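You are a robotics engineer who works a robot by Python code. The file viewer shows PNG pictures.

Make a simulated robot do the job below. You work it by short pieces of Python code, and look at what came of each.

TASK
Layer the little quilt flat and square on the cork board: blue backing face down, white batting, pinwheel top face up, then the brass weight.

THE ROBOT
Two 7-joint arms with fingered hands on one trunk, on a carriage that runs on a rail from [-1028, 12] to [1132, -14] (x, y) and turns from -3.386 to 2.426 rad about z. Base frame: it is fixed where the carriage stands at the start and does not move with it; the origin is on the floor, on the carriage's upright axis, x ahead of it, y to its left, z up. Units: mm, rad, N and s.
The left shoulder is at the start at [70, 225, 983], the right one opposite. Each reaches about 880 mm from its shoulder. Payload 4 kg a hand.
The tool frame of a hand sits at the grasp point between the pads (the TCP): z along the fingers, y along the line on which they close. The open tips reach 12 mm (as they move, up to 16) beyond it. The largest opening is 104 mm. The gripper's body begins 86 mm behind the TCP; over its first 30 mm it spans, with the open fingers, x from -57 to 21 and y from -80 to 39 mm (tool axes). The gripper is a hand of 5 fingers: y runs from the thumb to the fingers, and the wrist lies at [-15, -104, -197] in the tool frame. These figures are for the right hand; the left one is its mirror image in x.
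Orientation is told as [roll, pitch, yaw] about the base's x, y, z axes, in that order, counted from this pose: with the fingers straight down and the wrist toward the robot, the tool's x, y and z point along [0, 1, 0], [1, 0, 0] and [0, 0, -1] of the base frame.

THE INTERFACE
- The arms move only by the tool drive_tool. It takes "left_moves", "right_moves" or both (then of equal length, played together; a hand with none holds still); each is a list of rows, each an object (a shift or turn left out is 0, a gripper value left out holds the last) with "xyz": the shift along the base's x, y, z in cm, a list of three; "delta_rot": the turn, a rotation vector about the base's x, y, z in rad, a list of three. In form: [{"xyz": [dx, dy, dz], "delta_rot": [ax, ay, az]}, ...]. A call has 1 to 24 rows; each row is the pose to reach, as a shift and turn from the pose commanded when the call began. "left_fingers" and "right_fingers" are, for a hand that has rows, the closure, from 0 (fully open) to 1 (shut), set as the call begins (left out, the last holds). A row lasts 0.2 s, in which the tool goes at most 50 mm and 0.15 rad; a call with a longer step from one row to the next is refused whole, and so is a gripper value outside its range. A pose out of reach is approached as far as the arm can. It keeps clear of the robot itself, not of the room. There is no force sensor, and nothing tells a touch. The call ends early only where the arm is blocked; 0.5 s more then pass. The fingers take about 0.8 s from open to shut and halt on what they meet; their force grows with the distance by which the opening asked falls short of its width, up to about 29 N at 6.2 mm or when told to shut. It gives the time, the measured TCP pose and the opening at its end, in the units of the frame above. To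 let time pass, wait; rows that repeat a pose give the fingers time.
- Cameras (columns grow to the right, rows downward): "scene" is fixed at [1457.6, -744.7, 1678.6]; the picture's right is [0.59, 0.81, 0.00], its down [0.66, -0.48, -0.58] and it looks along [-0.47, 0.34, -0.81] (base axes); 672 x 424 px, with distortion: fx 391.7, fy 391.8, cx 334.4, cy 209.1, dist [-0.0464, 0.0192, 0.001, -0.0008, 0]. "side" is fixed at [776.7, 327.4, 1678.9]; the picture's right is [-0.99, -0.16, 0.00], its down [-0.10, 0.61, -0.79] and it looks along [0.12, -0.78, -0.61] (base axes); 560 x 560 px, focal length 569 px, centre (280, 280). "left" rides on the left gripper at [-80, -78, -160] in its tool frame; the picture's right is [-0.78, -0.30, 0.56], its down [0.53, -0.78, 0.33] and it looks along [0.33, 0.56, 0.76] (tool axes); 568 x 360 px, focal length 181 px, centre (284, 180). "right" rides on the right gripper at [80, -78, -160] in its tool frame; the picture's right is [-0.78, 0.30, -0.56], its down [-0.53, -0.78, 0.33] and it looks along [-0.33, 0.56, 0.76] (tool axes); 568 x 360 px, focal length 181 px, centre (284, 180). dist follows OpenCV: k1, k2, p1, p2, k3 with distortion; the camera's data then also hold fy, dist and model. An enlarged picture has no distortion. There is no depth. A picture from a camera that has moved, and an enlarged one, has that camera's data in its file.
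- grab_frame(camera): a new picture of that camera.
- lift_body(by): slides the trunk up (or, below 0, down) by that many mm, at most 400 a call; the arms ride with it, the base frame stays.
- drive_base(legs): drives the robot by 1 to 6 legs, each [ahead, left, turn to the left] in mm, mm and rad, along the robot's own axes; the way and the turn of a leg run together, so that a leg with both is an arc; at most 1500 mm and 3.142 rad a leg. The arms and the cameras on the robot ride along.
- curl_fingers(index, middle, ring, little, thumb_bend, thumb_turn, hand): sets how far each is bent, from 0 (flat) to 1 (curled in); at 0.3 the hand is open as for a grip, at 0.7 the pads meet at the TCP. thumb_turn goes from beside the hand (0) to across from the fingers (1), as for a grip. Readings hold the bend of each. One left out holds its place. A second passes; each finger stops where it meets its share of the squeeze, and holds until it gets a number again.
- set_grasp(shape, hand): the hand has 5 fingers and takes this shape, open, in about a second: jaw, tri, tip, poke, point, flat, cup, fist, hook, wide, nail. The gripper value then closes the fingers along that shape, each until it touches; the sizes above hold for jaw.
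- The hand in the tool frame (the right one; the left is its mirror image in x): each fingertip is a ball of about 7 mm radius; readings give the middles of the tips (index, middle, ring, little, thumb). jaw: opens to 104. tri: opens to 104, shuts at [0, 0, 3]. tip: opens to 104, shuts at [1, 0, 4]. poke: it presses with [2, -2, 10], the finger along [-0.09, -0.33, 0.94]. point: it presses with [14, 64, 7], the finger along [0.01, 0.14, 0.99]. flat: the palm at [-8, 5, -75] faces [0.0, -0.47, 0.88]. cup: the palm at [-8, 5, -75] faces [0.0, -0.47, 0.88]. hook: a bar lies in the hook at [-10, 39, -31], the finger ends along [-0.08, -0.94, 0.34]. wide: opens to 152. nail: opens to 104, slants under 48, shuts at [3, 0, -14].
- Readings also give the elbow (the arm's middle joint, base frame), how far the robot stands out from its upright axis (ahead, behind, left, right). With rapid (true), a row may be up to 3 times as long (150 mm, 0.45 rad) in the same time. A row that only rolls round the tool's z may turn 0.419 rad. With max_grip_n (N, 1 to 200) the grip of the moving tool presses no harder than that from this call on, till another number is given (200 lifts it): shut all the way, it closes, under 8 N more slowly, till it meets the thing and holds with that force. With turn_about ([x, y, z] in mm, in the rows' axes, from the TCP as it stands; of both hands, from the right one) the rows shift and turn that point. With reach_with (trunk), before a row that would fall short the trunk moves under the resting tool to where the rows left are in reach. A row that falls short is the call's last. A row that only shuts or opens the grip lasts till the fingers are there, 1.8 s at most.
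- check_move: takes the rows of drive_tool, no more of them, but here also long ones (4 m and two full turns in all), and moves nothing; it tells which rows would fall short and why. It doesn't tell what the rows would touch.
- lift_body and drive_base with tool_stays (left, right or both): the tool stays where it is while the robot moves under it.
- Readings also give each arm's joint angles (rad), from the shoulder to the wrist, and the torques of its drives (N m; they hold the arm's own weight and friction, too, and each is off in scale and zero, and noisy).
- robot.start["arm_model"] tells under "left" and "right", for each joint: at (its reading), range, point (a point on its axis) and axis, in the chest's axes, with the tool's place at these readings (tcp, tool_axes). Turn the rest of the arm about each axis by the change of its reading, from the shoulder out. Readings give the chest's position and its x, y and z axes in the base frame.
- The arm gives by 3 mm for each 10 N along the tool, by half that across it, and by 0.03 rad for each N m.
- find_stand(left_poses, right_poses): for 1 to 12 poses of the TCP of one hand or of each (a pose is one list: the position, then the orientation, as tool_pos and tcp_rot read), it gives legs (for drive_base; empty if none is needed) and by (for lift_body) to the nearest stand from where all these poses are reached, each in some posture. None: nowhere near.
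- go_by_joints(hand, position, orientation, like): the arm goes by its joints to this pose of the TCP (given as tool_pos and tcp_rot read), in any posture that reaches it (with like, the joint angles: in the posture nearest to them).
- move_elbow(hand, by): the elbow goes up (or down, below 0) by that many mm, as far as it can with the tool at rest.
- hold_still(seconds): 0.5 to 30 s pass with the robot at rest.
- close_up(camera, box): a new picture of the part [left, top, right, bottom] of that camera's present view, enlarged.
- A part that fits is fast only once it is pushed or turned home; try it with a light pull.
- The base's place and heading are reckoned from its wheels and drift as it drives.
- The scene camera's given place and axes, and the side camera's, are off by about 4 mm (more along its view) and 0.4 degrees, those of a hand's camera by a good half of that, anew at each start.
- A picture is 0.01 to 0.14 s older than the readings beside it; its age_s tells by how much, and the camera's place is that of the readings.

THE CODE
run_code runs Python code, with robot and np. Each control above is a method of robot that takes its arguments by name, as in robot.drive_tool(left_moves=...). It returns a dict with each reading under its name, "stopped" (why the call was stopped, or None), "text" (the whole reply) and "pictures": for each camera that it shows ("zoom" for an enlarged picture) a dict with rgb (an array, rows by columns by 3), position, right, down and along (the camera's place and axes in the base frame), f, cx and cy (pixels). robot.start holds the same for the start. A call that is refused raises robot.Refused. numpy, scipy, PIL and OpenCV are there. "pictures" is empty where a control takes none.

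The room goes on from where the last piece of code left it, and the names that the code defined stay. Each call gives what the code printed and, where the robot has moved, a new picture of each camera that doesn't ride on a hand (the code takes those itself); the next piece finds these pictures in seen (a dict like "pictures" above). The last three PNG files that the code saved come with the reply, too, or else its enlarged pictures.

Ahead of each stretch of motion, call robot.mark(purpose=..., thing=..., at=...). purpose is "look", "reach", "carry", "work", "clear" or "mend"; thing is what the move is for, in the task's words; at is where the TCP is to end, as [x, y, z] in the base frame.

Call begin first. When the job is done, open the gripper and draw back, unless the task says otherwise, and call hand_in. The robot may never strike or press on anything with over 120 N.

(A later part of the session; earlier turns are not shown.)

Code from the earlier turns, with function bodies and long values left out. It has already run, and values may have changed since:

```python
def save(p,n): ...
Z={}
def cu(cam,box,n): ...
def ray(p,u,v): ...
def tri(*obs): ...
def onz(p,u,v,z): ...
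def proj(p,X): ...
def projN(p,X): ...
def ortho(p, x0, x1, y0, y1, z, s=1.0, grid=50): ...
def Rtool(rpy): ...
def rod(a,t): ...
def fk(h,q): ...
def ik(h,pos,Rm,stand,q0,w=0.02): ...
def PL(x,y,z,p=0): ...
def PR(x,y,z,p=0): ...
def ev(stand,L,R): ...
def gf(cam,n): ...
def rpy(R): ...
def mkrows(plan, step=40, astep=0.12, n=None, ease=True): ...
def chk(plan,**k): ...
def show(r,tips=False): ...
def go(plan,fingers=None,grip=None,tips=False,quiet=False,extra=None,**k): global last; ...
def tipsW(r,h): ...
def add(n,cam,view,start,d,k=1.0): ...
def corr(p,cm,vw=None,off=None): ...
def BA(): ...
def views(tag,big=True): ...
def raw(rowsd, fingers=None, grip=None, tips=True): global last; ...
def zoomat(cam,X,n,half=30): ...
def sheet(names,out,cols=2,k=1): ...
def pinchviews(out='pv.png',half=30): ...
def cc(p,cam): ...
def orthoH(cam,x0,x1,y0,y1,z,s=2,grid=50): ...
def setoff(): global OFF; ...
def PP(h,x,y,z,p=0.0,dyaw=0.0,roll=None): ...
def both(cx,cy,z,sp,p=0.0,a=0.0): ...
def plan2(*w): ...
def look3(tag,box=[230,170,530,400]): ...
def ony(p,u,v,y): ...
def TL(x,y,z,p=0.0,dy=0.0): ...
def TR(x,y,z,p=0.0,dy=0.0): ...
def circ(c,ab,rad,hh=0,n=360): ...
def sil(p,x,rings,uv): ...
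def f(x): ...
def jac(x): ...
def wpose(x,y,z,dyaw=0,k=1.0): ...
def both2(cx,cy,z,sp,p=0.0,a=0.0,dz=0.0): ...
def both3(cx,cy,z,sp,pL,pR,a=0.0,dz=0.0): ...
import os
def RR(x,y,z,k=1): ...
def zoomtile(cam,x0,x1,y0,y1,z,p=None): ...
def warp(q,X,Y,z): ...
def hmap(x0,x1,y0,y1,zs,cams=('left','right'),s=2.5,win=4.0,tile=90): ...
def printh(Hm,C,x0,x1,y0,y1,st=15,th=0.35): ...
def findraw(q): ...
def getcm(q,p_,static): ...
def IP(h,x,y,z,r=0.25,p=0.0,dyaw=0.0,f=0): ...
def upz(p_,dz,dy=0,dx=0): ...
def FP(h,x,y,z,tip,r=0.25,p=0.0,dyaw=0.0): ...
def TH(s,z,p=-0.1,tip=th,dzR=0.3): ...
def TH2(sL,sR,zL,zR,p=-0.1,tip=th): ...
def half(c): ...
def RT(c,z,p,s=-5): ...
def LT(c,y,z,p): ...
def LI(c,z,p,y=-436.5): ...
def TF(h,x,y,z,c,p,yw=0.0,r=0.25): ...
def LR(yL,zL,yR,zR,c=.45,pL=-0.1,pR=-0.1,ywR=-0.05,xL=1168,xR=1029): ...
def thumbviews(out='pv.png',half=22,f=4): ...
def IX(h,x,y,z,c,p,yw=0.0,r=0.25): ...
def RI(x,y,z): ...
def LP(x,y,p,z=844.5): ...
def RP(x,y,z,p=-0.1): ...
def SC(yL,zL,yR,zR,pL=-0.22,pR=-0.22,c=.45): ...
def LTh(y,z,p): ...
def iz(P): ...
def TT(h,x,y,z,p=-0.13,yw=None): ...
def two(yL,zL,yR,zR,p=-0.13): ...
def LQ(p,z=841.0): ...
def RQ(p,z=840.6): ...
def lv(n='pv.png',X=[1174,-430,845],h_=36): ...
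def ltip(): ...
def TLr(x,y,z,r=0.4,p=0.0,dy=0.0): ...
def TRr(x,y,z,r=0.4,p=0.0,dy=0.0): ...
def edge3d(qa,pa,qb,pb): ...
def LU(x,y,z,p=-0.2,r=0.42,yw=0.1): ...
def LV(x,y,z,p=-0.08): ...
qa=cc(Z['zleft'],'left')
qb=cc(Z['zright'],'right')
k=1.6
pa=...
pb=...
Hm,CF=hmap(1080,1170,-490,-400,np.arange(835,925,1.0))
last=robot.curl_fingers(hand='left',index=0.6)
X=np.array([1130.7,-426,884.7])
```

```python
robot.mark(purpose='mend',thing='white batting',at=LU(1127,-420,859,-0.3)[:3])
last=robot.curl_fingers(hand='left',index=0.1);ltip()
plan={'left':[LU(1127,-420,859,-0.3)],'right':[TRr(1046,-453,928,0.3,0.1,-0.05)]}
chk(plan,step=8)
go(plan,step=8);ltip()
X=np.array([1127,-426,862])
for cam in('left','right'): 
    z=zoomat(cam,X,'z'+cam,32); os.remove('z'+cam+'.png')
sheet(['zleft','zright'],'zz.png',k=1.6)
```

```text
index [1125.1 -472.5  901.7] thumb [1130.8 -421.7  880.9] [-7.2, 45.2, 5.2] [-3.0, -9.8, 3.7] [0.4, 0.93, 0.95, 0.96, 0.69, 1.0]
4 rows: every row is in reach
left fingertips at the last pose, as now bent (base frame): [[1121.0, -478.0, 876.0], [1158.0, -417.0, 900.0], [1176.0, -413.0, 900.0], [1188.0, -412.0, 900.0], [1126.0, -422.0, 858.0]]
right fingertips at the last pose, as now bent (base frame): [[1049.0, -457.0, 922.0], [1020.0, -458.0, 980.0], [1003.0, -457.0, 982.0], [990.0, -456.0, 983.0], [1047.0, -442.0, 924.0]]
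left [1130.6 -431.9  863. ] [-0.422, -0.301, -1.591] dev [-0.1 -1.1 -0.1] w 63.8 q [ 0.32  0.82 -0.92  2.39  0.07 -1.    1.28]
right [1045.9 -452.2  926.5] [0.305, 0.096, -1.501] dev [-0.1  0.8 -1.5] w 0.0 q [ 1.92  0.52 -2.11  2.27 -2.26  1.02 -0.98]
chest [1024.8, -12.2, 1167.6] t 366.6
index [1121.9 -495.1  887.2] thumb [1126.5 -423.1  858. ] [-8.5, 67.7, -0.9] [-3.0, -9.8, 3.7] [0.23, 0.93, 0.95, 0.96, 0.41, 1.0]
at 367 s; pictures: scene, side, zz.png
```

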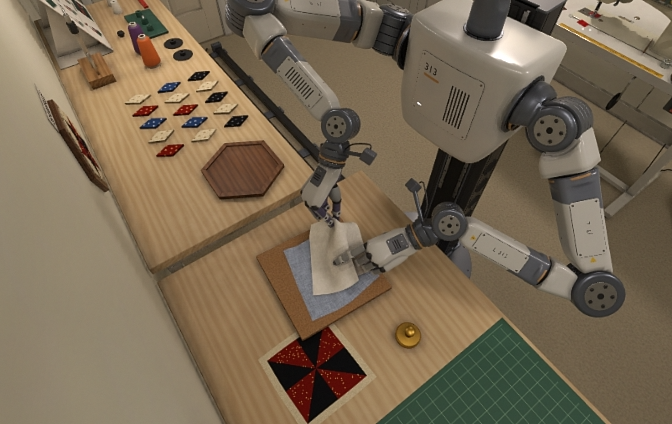

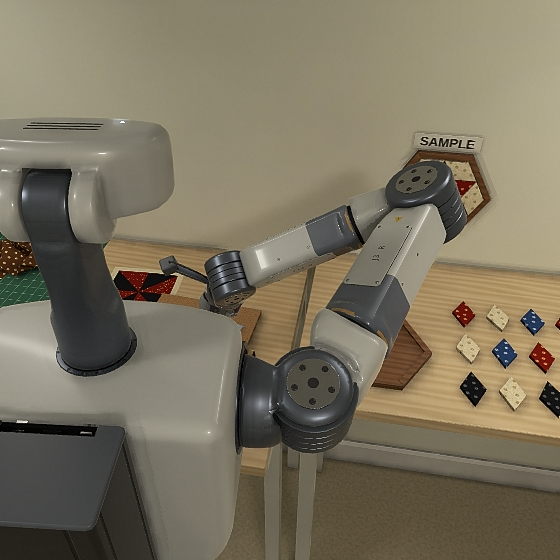

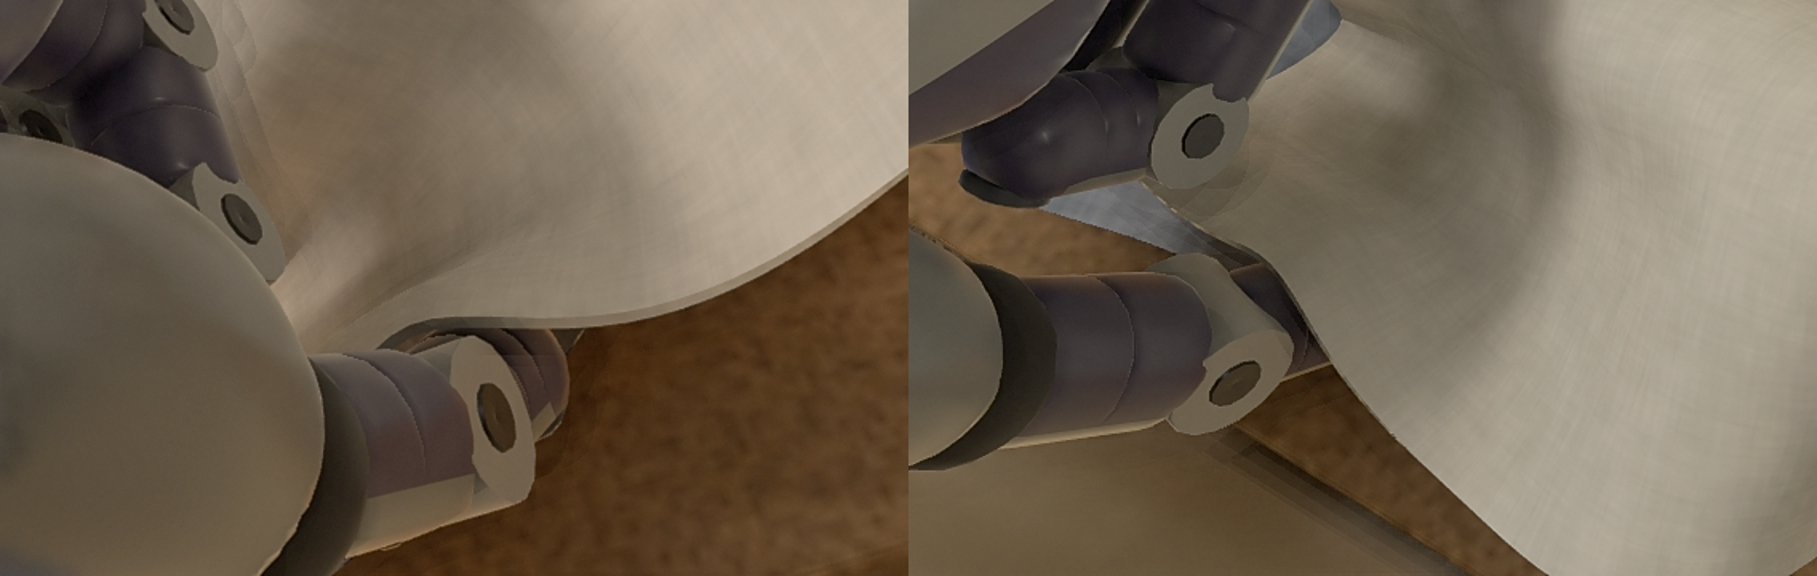

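```python
plan={'left':[LU(1128,-425,870,-0.37),LU(1130,-431,879,-0.43)]}
robot.mark(purpose='reach',thing='white batting',at=plan['left'][-1][:3])
chk(plan,step=8)
go(plan,step=8);ltip()
X=np.array([1130,-435,882])
for cam in('left','right'): 
    z=zoomat(cam,X,'z'+cam,32); os.remove('z'+cam+'.png')
sheet(['zleft','zright'],'zz.png',k=1.6)
```

```text
5 rows: every row is in reach
left fingertips at the last pose, as now bent (base frame): [[1125.0, -502.0, 919.0], [1161.0, -422.0, 919.0], [1179.0, -419.0, 918.0], [1192.0, -418.0, 919.0], [1129.0, -433.0, 878.0]]
left [1132.6 -441.9  884.7] [-0.421, -0.423, -1.592] dev [-1.1 -0.7  0.3] w 71.6 q [ 0.29  0.82 -0.89  2.4  -0.04 -0.95  1.29]
right [1045.7 -452.3  926.3] [0.305, 0.096, -1.501] dev [-0.3  0.7 -1.7] w 0.0 q [ 1.92  0.52 -2.11  2.27 -2.26  1.02 -0.98]
chest [1024.7, -12.2, 1167.6] t 368.4
index [1125.7 -506.1  922.3] thumb [1129.8 -431.6  877.8] [-8.3, 74.1, -4.9] [-1.9, -12.2, 3.1] [0.18, 0.93, 0.95, 0.96, 0.39, 1.0]
at 368 s; pictures: scene, side, zz.png
```

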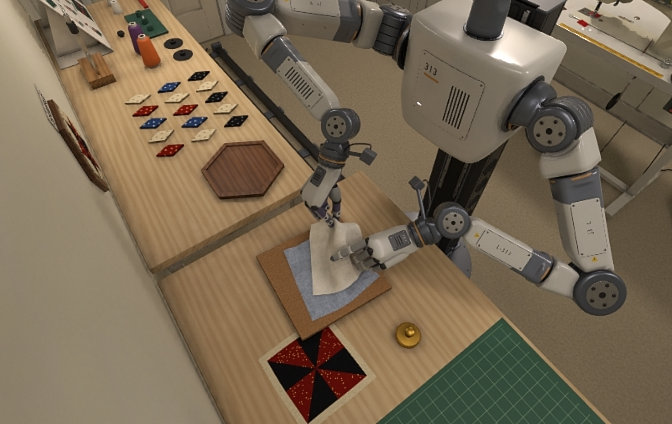

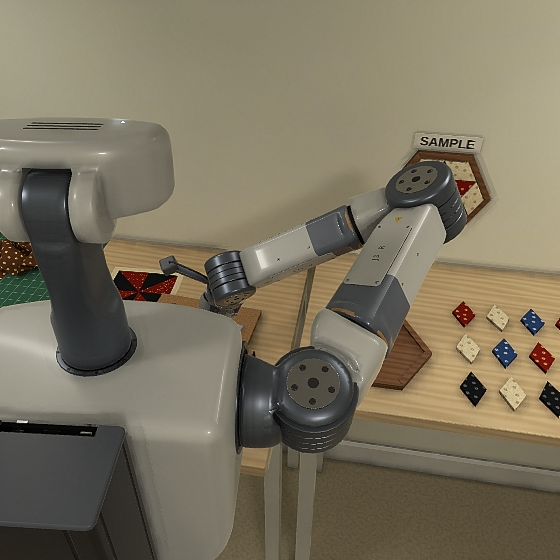

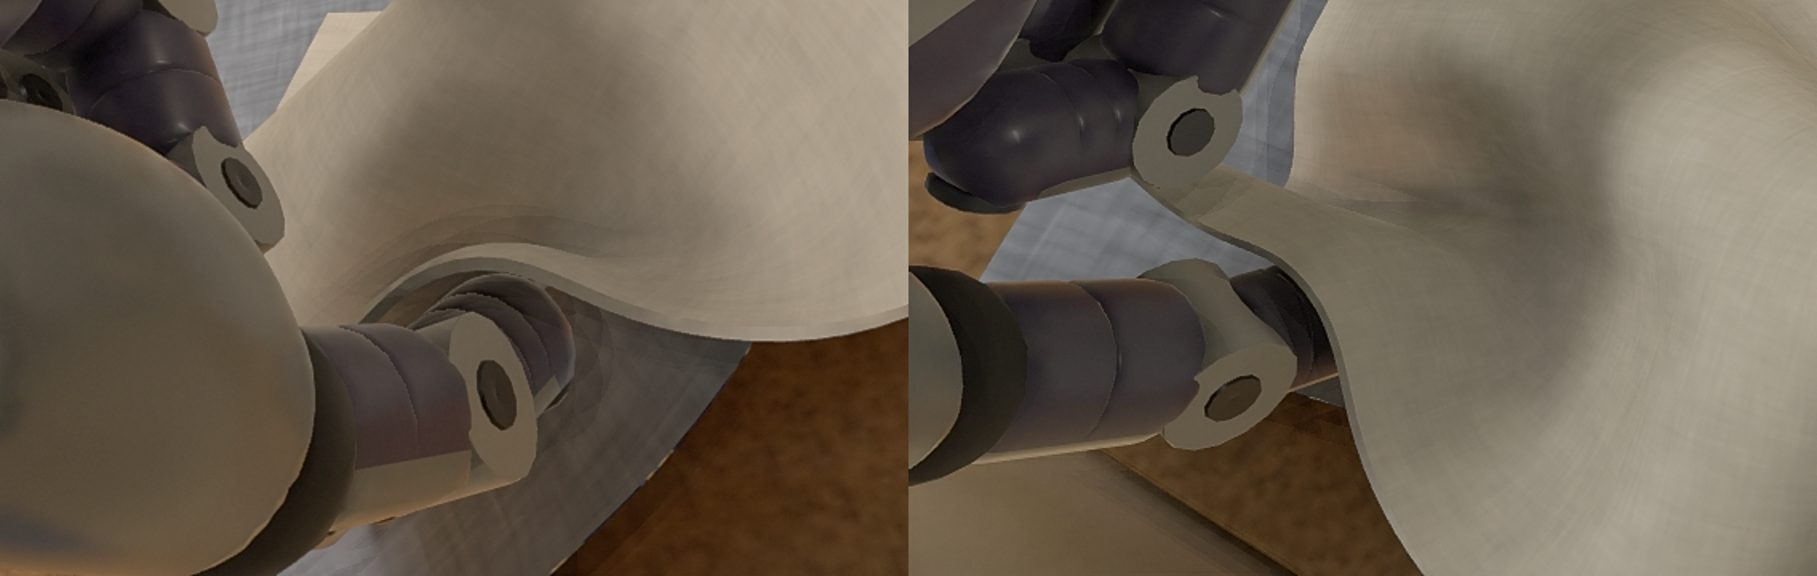

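```python
last=robot.curl_fingers(hand='left',index=0.75);ltip();print(last['clock'])
for i in range(3):
    if last['left_bend'][0]<0.64:
        last=robot.hold_still(seconds=0.8);ltip();print(last['clock'])
X=np.array([1130,-438,882])
for cam in('left','right'): 
    z=zoomat(cam,X,'z'+cam,32); os.remove('z'+cam+'.png')
sheet(['zleft','zright'],'zz.png',k=1.6)
```

```text
index [1120.  -483.8  901.5] thumb [1128.5 -435.   880.3] [-9.8, 45.5, 6.5] [-3.3, -7.9, 2.7] [0.38, 0.93, 0.95, 0.96, 0.69, 1.0]
369.7
index [1122.3 -461.5  889.8] thumb [1129.1 -434.   880.4] [-7.5, 20.3, 7.2] [-3.0, -8.8, 2.1] [0.56, 0.93, 0.95, 0.96, 0.68, 1.0]
370.8
index [1126.3 -447.2  887. ] thumb [1129.1 -431.6  876.7] [-5.5, 6.0, 2.7] [-2.0, -12.5, 4.3] [0.71, 0.93, 0.95, 0.96, 0.69, 1.0]
371.8
at 372 s; pictures: scene, side, zz.png
```

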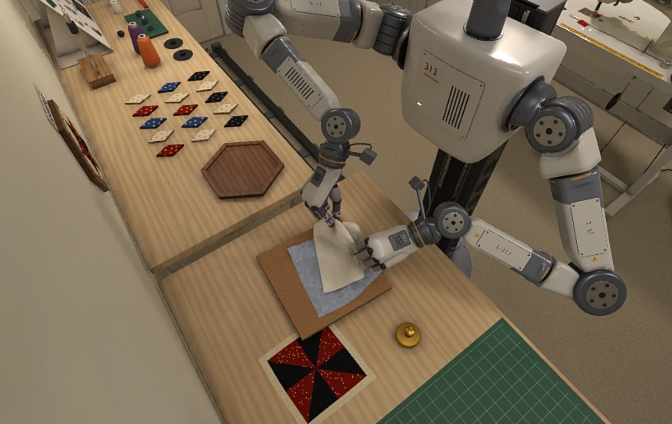

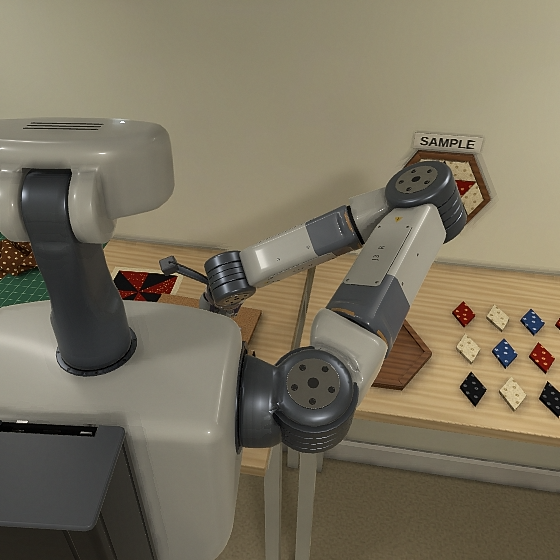

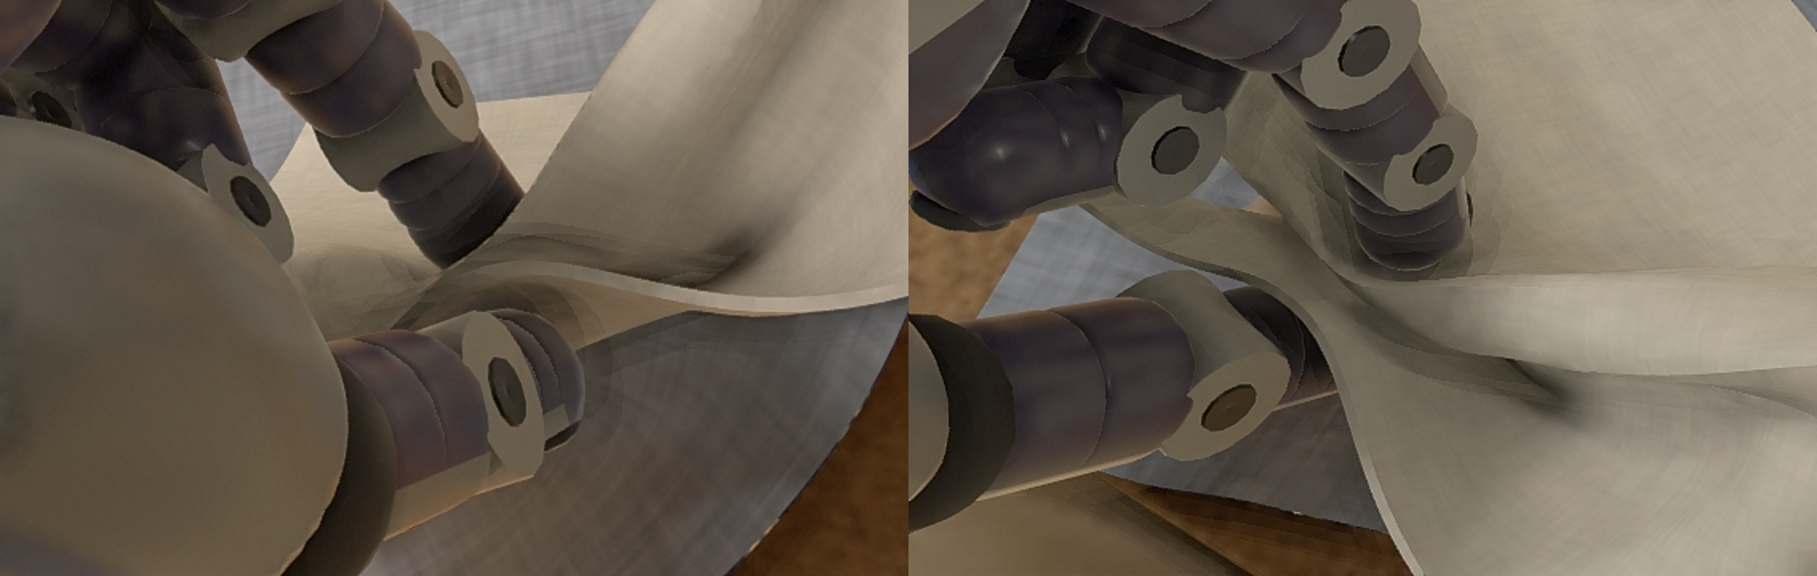

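```python
X=np.array([1110,-445,880])
for cam in('left','right','scene'): 
    z=zoomat(cam,X,'z'+cam,70 if cam!='scene' else 45); os.remove('z'+cam+'.png')
z=zoomat('scene',[1135,-445,875],'zs2',22);os.remove('zs2.png')
sheet(['zleft','zright','zscene','zs2'],'zz.png',k=1.4)
```

```text
at 372 s; pictures: zz.png
```

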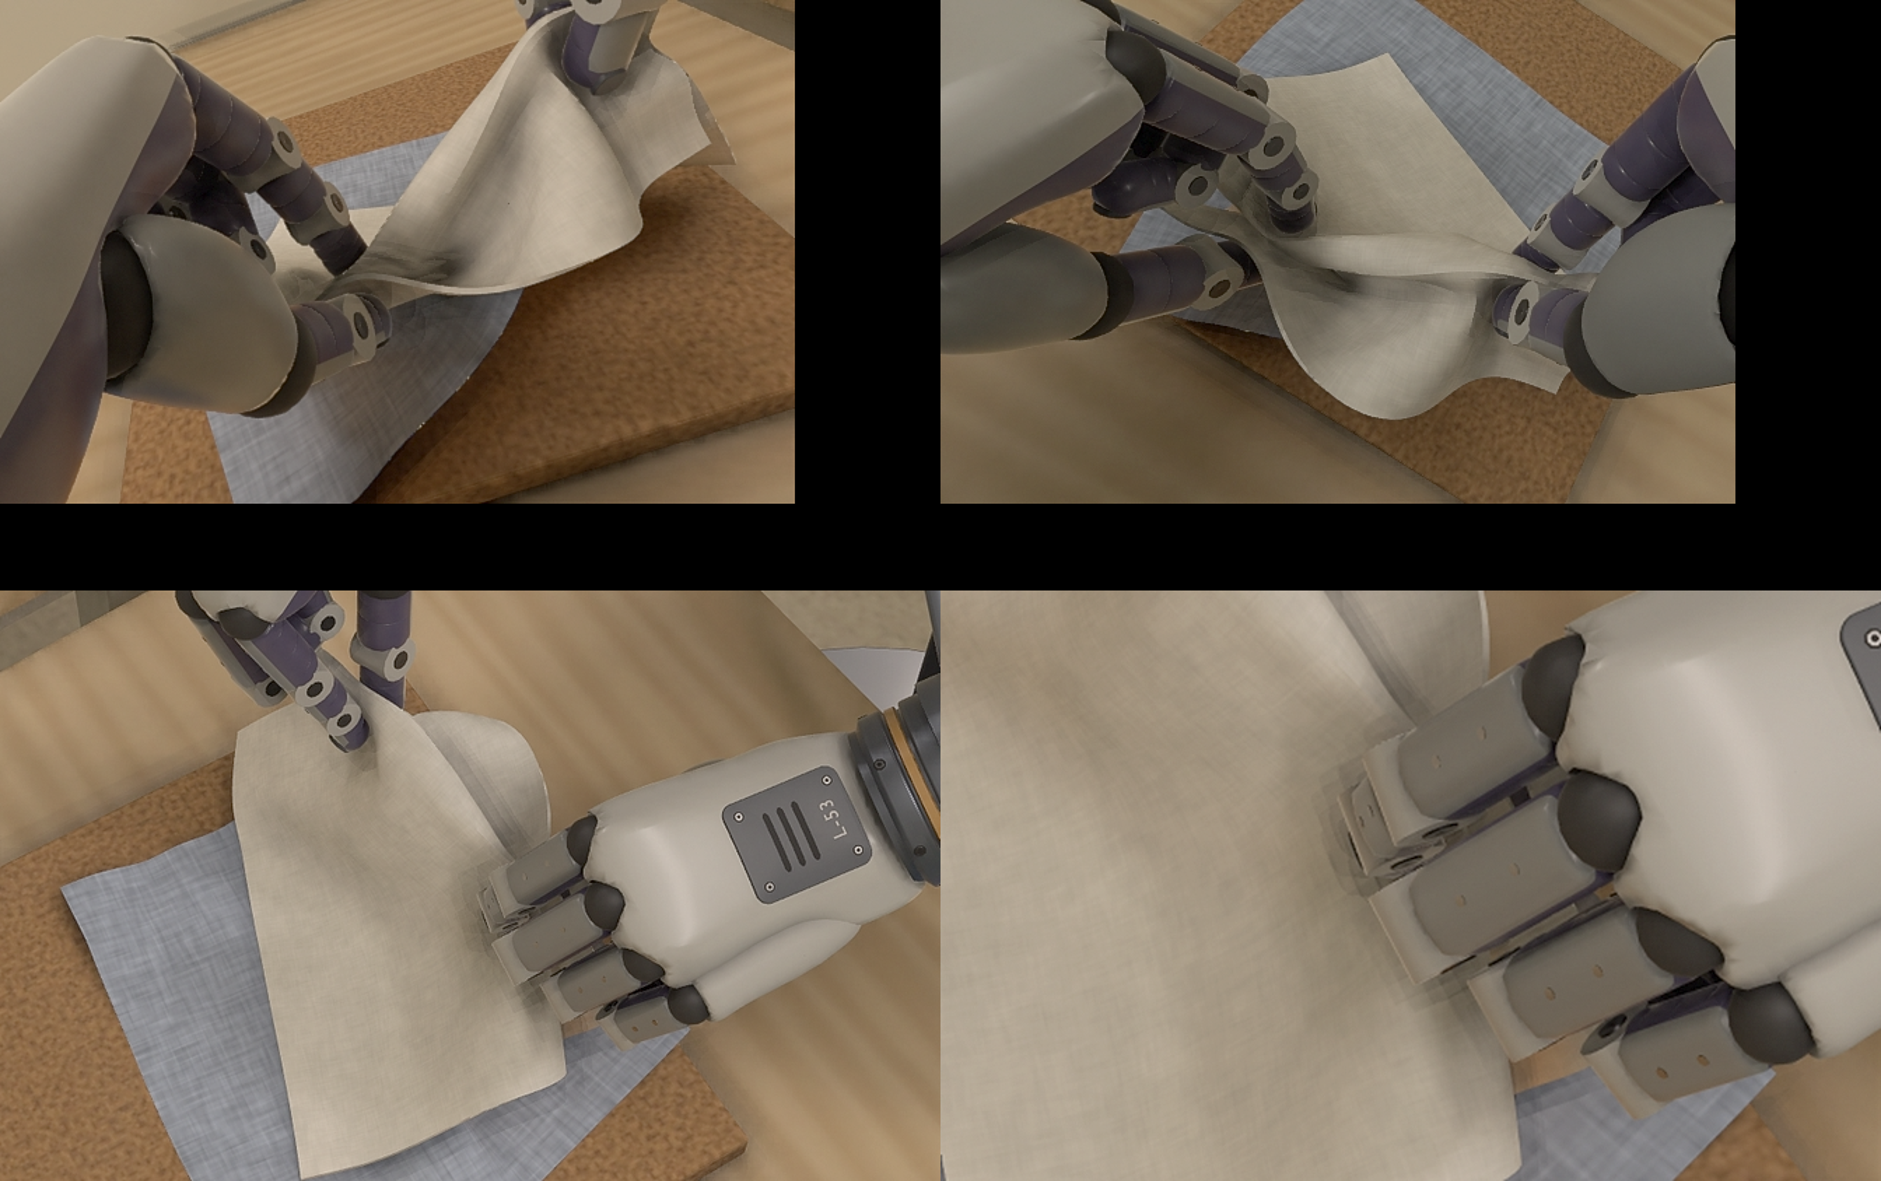

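```python
sheet([orthoH(c,950,1260,-660,-340,833,2.4,25) for c in('scene','right','left')],'o.png',cols=2)
```

```text
at 372 s; pictures: o.png
```

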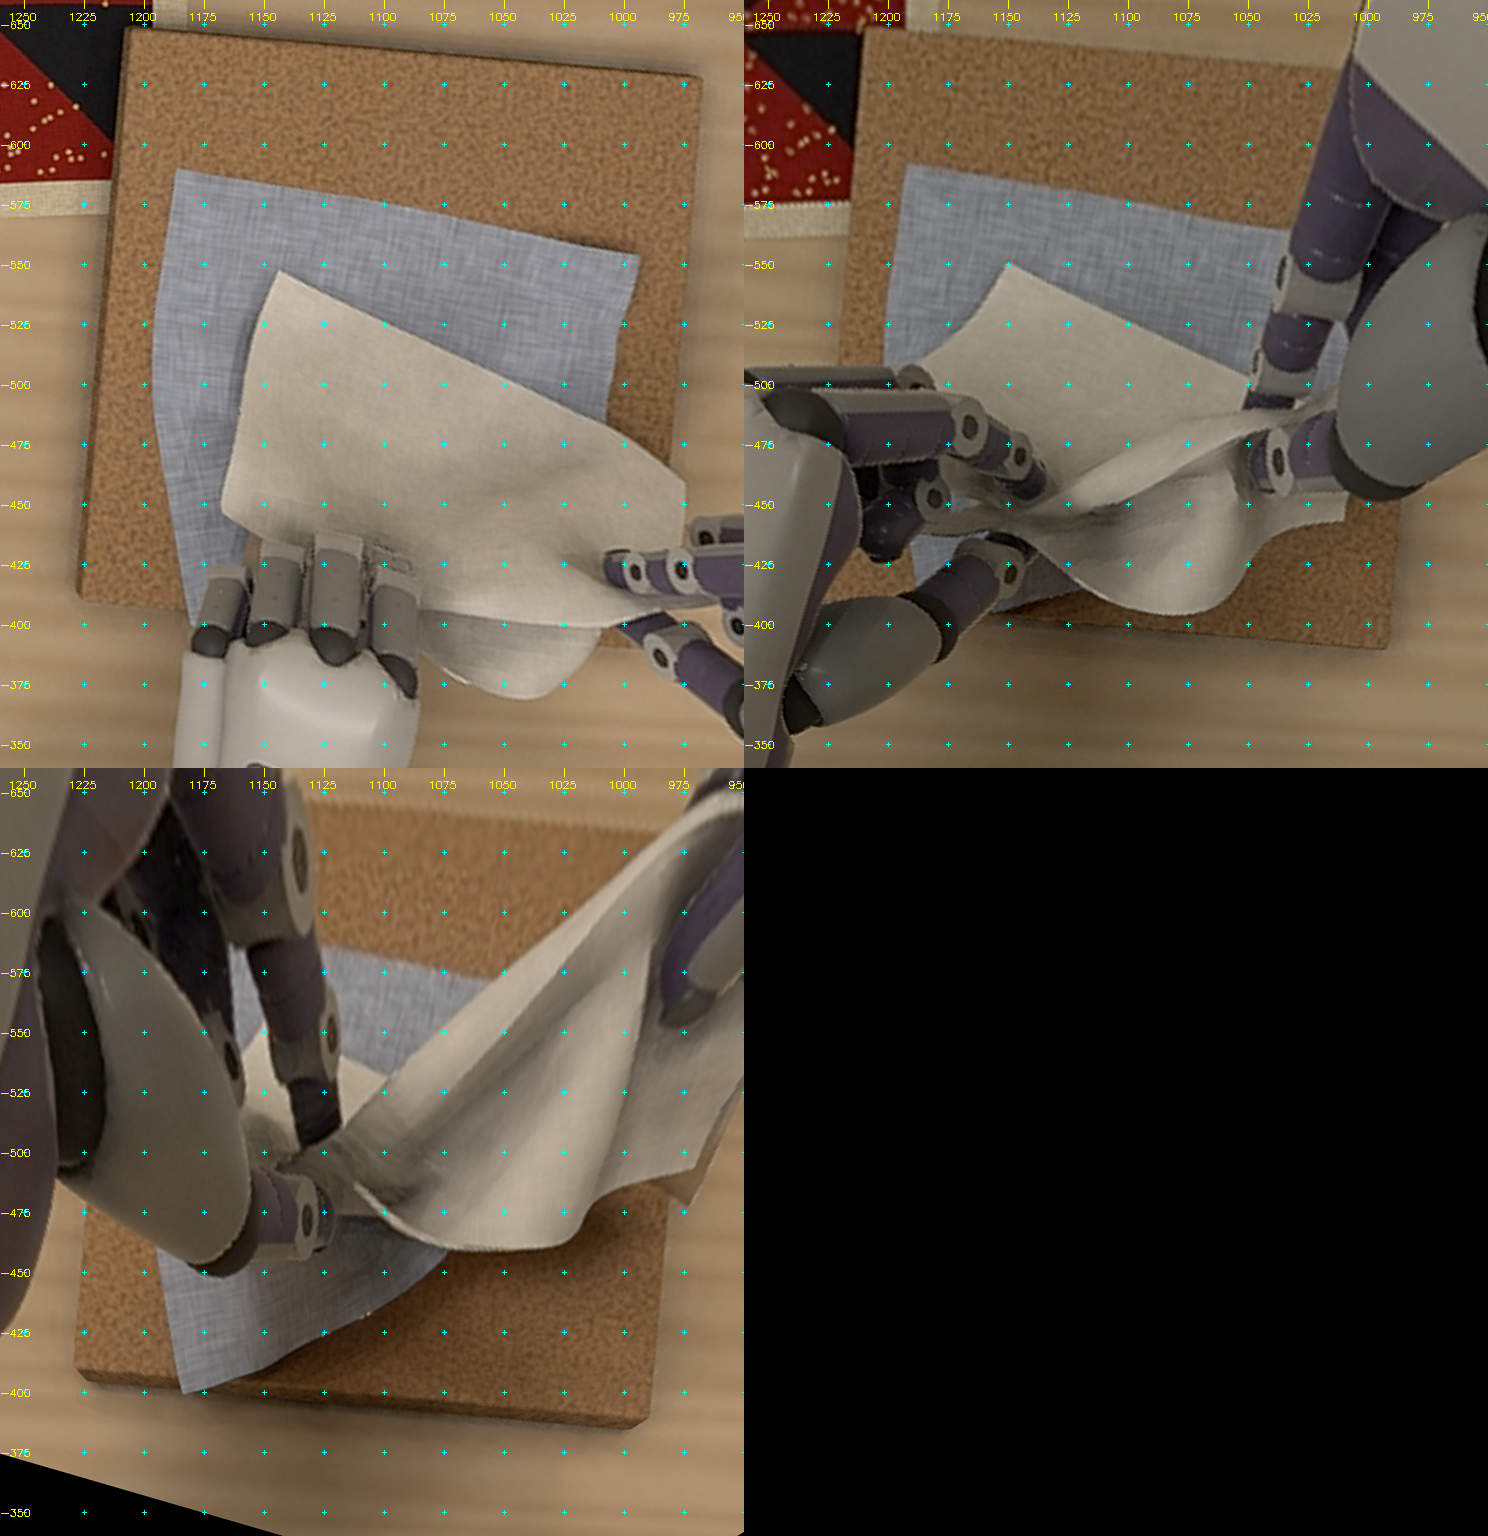

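```python
plan={'right':[TRr(1044,-428,900,0.28,0.1,-0.1),TRr(1041,-408,870,0.26,0.1,-0.15),TRr(1040,-401,853,0.25,0.1,-0.18)],
      'left':[LU(1131,-430,877,-0.40),LU(1132,-429,875,-0.37),LU(1133,-428,873,-0.35)]}
robot.mark(purpose='mend',thing='blue backing',at=plan['right'][-1][:3])
c=chk(plan,step=14)
if 'every row is in reach' in c['text']:
    go(plan,step=14,tips=True)
    sheet([orthoH(c,950,1260,-660,-320,833,2.2,25) for c in('scene','right')],'o.png',cols=2)
    X=np.array([1090,-420,860])
    for cam in('left','right'): 
        z=zoomat(cam,X,'z'+cam,70); os.remove('z'+cam+'.png')
    sheet(['zleft','zright'],'zz.png',k=1.5)
```

```text
9 rows: every row is in reach
left fingertips at the last pose, as now bent (base frame): [[1130.0, -443.0, 880.0], [1164.0, -423.0, 914.0], [1182.0, -419.0, 913.0], [1195.0, -418.0, 914.0], [1133.0, -427.0, 871.0]]
right fingertips at the last pose, as now bent (base frame): [[1042.0, -405.0, 847.0], [1017.0, -403.0, 907.0], [1000.0, -400.0, 909.0], [987.0, -397.0, 911.0], [1042.0, -390.0, 849.0]]
left [1136.7 -436.7  877. ] [-0.421, -0.348, -1.593] dev [ 0.   1.9 -0.6] w 4.1 q [ 0.32  0.84 -0.9   2.4   0.06 -0.98  1.28]
   tool [[-7.1, 2.5, 0.3], [8.7, -3.6, -46.0], [24.5, -7.3, -54.8], [36.3, -8.9, -61.6], [-2.4, -16.0, 5.1]] bend [0.73, 0.93, 0.95, 0.96, 0.7, 1.0]
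   index [1130.1 -438.   880.3] thumb [1132.7 -422.8  868.1] others z [911.9 912.1 912.9] tau [ 6.62  2.64  7.7   4.1  -1.13  0.82 -0.26]
right [1043.1 -401.2  852.3] [0.248, 0.101, -1.63] dev [ 3.1 -0.2 -0.7] w 0.0 q [ 1.71  0.38 -2.17  2.33 -2.48  1.28 -0.67]
   tool [[2.7, 4.7, 5.2], [-9.2, -2.5, -60.0], [-25.0, -4.4, -64.9], [-37.1, -5.3, -70.6], [0.0, -9.5, 4.6]] bend [0.67, 1.0, 1.0, 1.0, 0.7, 1.0]
   index [1046.7 -405.7  847.5] thumb [1044.8 -391.4  848.8] others z [908.2 909.2 911.9] tau [10.38  0.59  2.87  1.33 -0.08  0.56 -0.2 ]
chest [1025.2, -11.6, 1169.9] t 374.5
at 375 s; pictures: scene, side, o.png, zz.png
```

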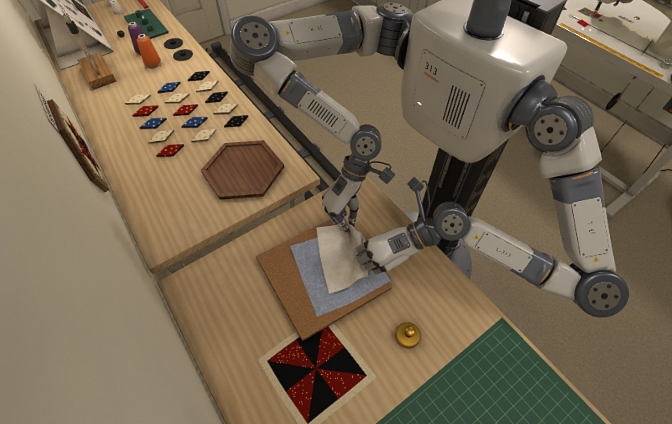

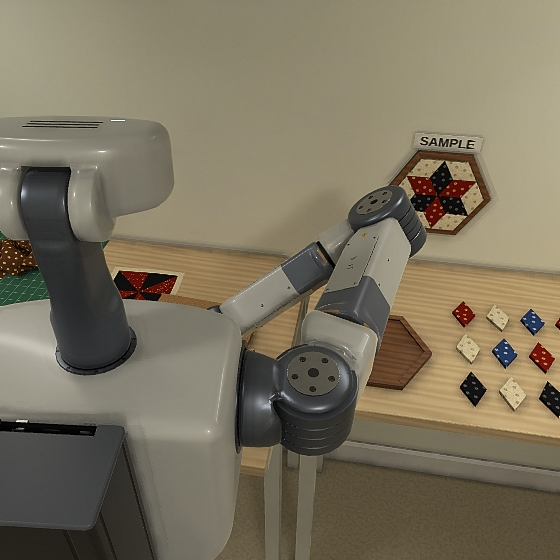

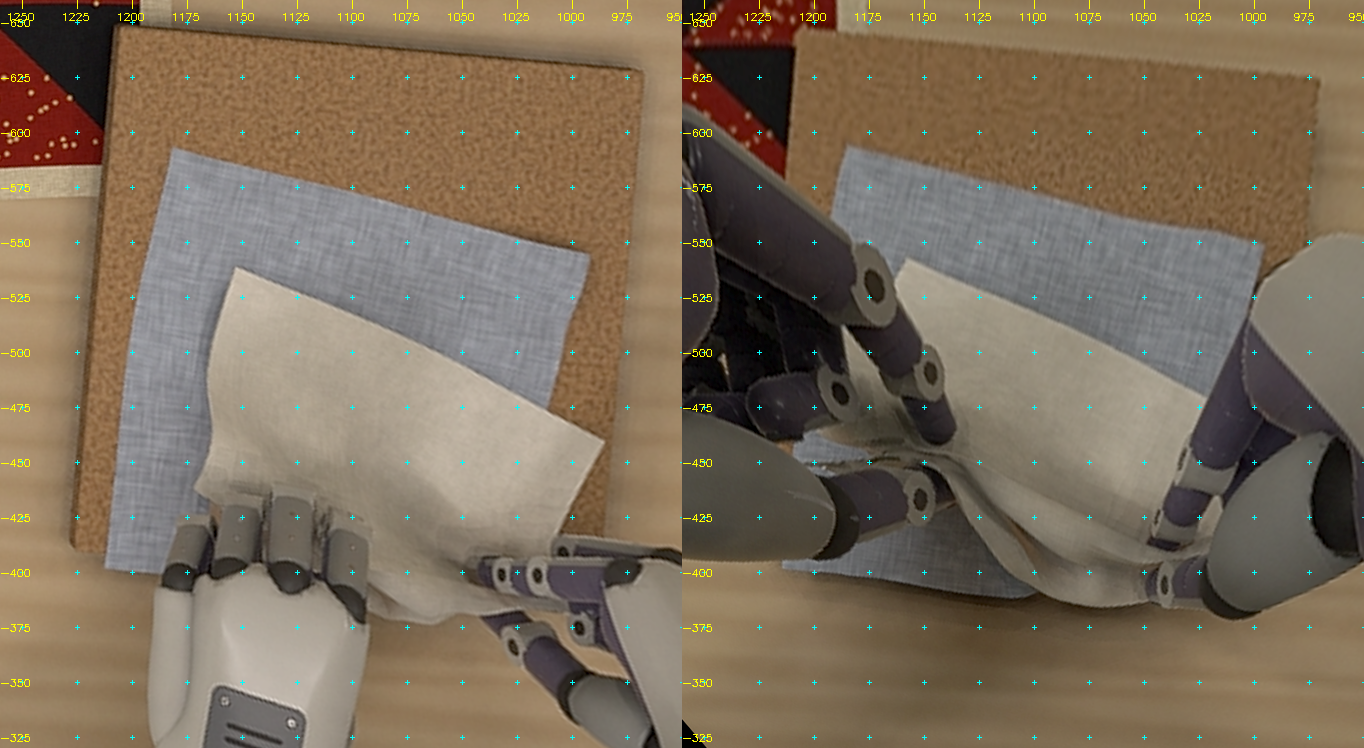

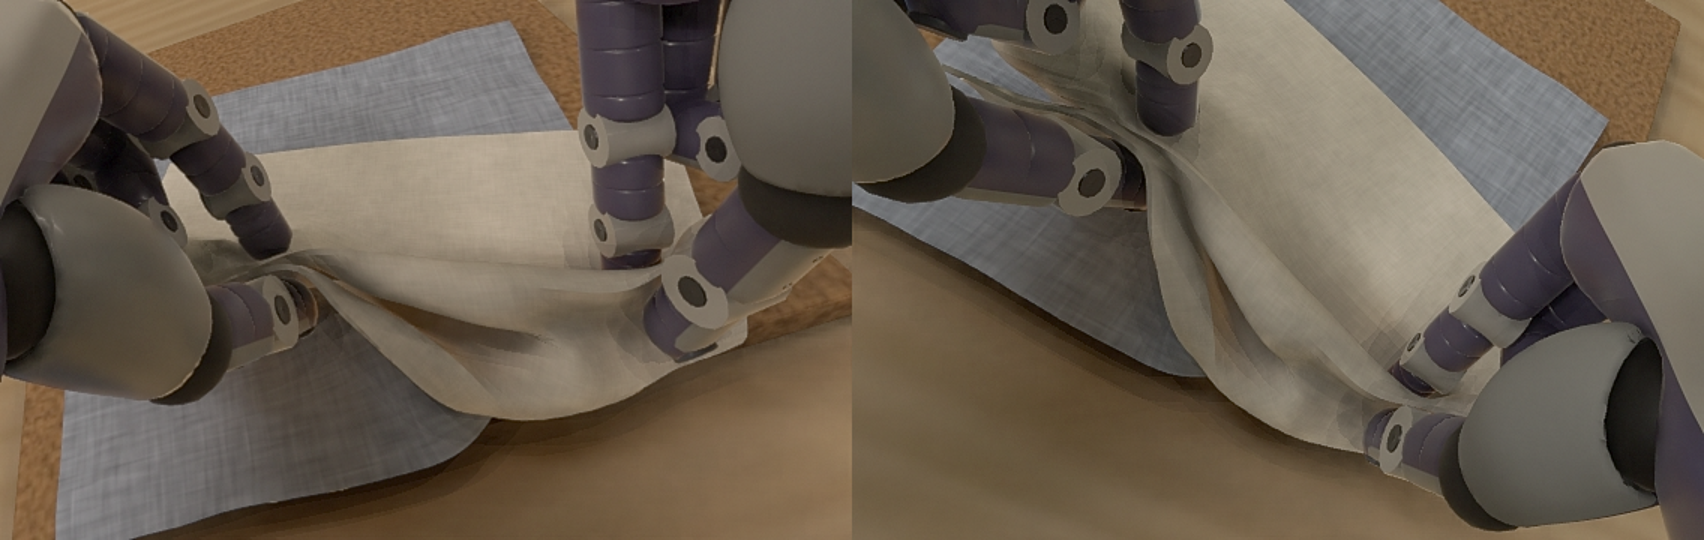

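```python
robot.mark(purpose='clear',thing='blue backing',at=[1010,-410,940])
p0=TRr(1040,-401,854,0.25,0.1,-0.18)
raw({'right':[p0]*5},fingers={'right':0.78})
print(last['right_gripper_width'])
if last['right_gripper_width']<10:
    last=robot.hold_still(seconds=0.8);print(last['right_gripper_width'])
if last['right_gripper_width']>10:
    go({'right':[TRr(1032,-401,885,0.28,0.1,-0.15),TRr(1000,-420,935,0.35,0.1,-0.1)]},step=25)
sheet([orthoH(c,950,1260,-660,-320,833,2.2,25) for c in('scene','right')],'o.png',cols=2)
X=np.array([1080,-410,850])
for cam in('left','right'): 
    z=zoomat(cam,X,'z'+cam,75); os.remove('z'+cam+'.png')
sheet(['zleft','zright'],'zz.png',k=1.5)
```

```text
left [1136.9 -438.4  877.9] [-0.417, -0.35, -1.593] dev [0.2 0.2 0.3] w 3.9 q [ 0.32  0.84 -0.9   2.4   0.06 -0.98  1.28]
   tool [[-7.1, 2.5, 0.3], [8.7, -3.6, -46.0], [24.5, -7.3, -54.8], [36.3, -8.9, -61.6], [-2.4, -16.0, 5.1]] bend [0.73, 0.93, 0.95, 0.96, 0.7, 1.0]
   index [1130.3 -439.7  881.2] thumb [1132.9 -424.5  868.9] others z [912.9 913.1 913.9] tau [ 5.14  1.66  6.45  4.82 -0.74  1.15 -0.22]
right [1040.8 -400.5  851.7] [0.248, 0.101, -1.63] dev [ 0.8  0.5 -2.3] w 26.8 q [ 1.71  0.38 -2.17  2.33 -2.48  1.28 -0.67]
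   tool [[1.5, 18.4, 2.8], [-8.0, -3.8, -47.5], [-25.3, -6.1, -56.2], [-37.1, -8.0, -61.8], [0.6, -19.7, 3.2]] bend [0.6, 0.93, 0.95, 0.96, 0.61, 1.0]
   index [1041.9 -418.7  847.5] thumb [1043.3 -380.7  850.7] others z [895.9 900.3 903.1] tau [12.26  0.07  4.63  0.87 -0.62  0.42 -0.01]
chest [1025.0, -11.5, 1169.9] t 375.6
26.8
left [1136.6 -438.2  877.7] [-0.421, -0.349, -1.593] dev [-0.1  0.4  0.1] w 3.9 q [ 0.33  0.84 -0.9   2.4   0.06 -0.99  1.28]
right [1000.3 -420.4  934.8] [0.348, 0.102, -1.552] dev [ 0.3 -0.4 -0.2] w 26.9 q [ 1.96  0.7  -2.15  2.46 -2.34  1.06 -0.91]
chest [1023.6, -12.2, 1169.0] t 377.2
at 377 s; pictures: scene, side, o.png, zz.png
```

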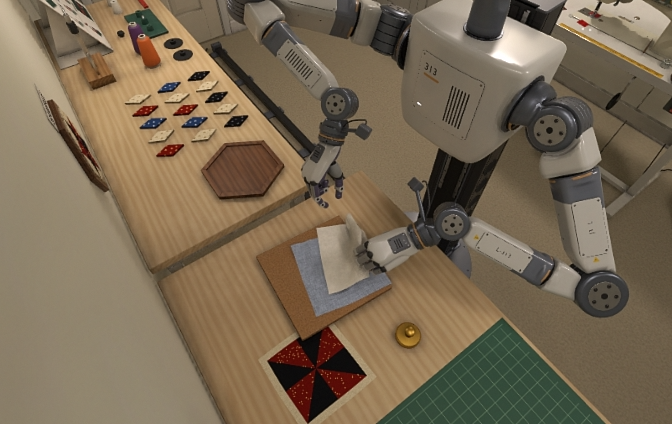

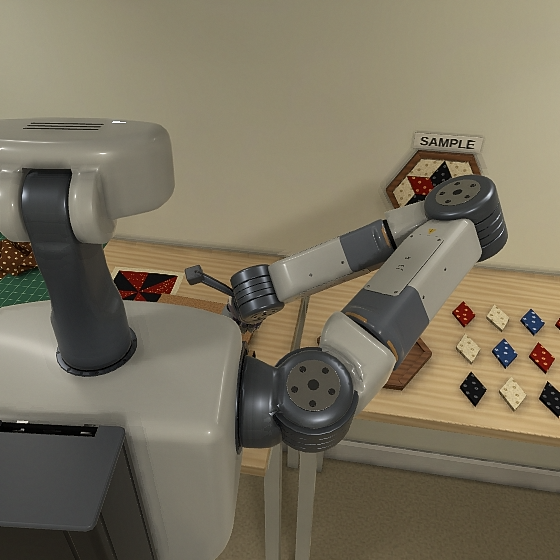

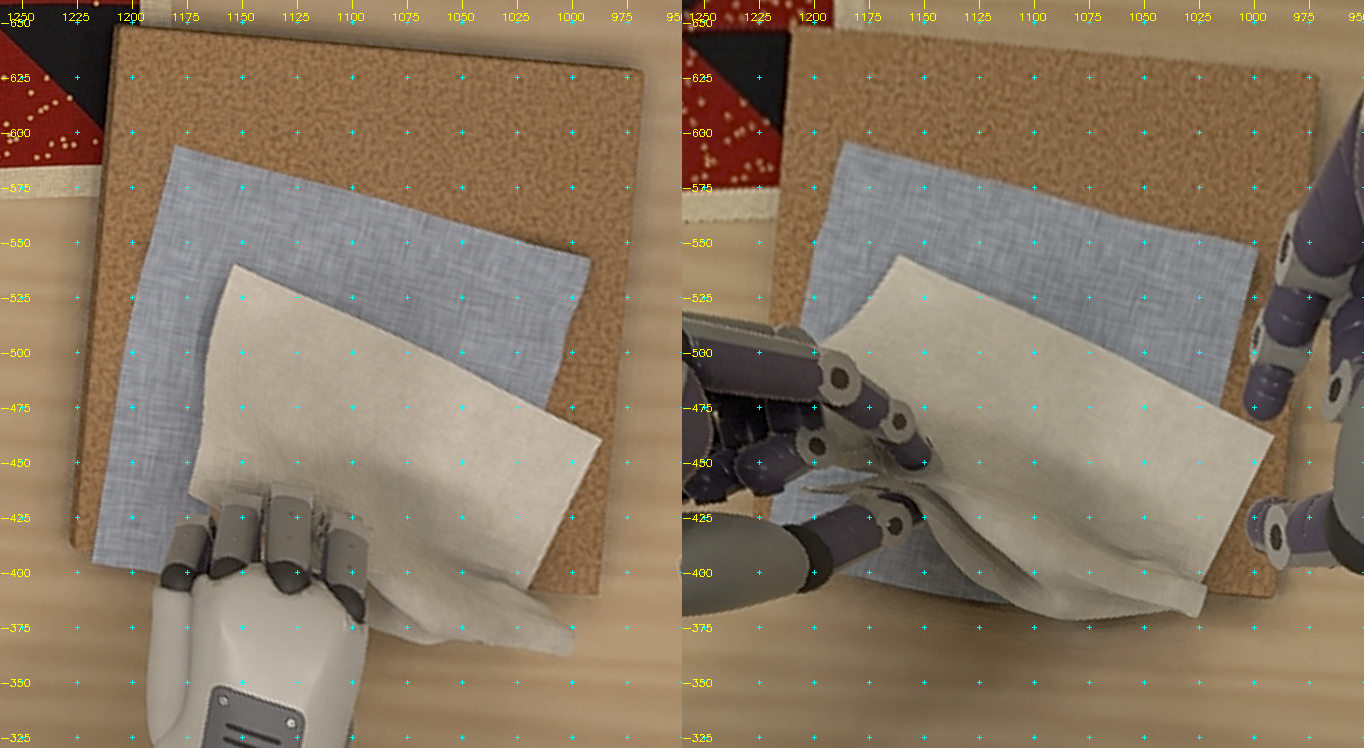

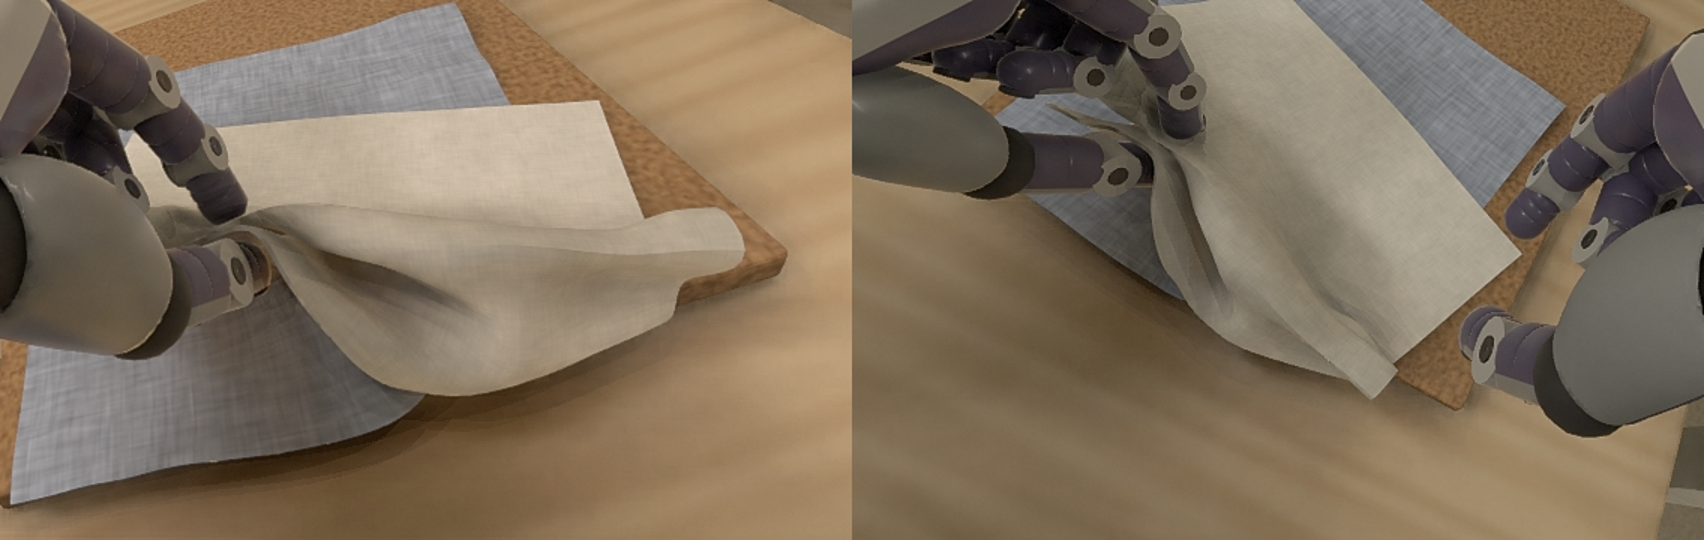

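```python
plan={'left':[LU(1130,-438,900,-0.3),LU(1118,-462,945,-0.2)]}
robot.mark(purpose='carry',thing='white batting',at=plan['left'][-1][:3])
c=chk(plan,step=14)
if 'every row is in reach' in c['text']:
    go(plan,step=14,tips=True)
    X=np.array([1090,-440,880])
    for cam in('left','right'): 
        z=zoomat(cam,X,'z'+cam,100); os.remove('z'+cam+'.png')
    z=zoomat('scene',X,'zs',70);os.remove('zs.png')
    sheet(['zleft','zright','zs'],'zz.png',k=1.4)
```

```text
8 rows: every row is in reach
left fingertips at the last pose, as now bent (base frame): [[1115.0, -474.0, 952.0], [1149.0, -463.0, 986.0], [1167.0, -459.0, 986.0], [1179.0, -458.0, 987.0], [1118.0, -458.0, 942.0]]
left [1121.5 -472.7  948.1] [-0.418, -0.205, -1.594] dev [-0.2  0.5  0. ] w 3.7 q [ 0.66  0.71 -0.85  2.36  0.49 -1.3   1.21]
   tool [[-7.1, 2.5, 0.3], [8.7, -3.6, -46.0], [24.5, -7.3, -54.8], [36.3, -8.9, -61.6], [-2.4, -16.0, 5.1]] bend [0.73, 0.93, 0.95, 0.96, 0.7, 1.0]
   index [1114.8 -474.5  951.2] thumb [1117.6 -457.7  941.2] others z [985.1 985.9 987. ] tau [ 8.79 -0.35  7.33  2.71 -0.66  1.2  -0.27]
right [1000.6 -420.5  934.6] [0.347, 0.1, -1.552] dev [ 0.6 -0.5 -0.4] w 26.9 q [ 1.95  0.69 -2.15  2.46 -2.34  1.06 -0.91]
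   tool [[1.5, 18.4, 2.8], [-8.0, -3.8, -47.5], [-25.3, -6.1, -56.2], [-37.1, -8.0, -61.8], [0.6, -19.7, 3.2]] bend [0.6, 0.93, 0.95, 0.96, 0.6, 1.0]
   index [1003.3 -438.5  930.7] thumb [1001.9 -400.6  933.8] others z [976.7 979.2 980.7] tau [10.36 -1.13  4.71 -0.31 -0.71  0.15 -0.02]
chest [1025.3, -11.0, 1168.6] t 379.2
at 379 s; pictures: scene, side, zz.png
```

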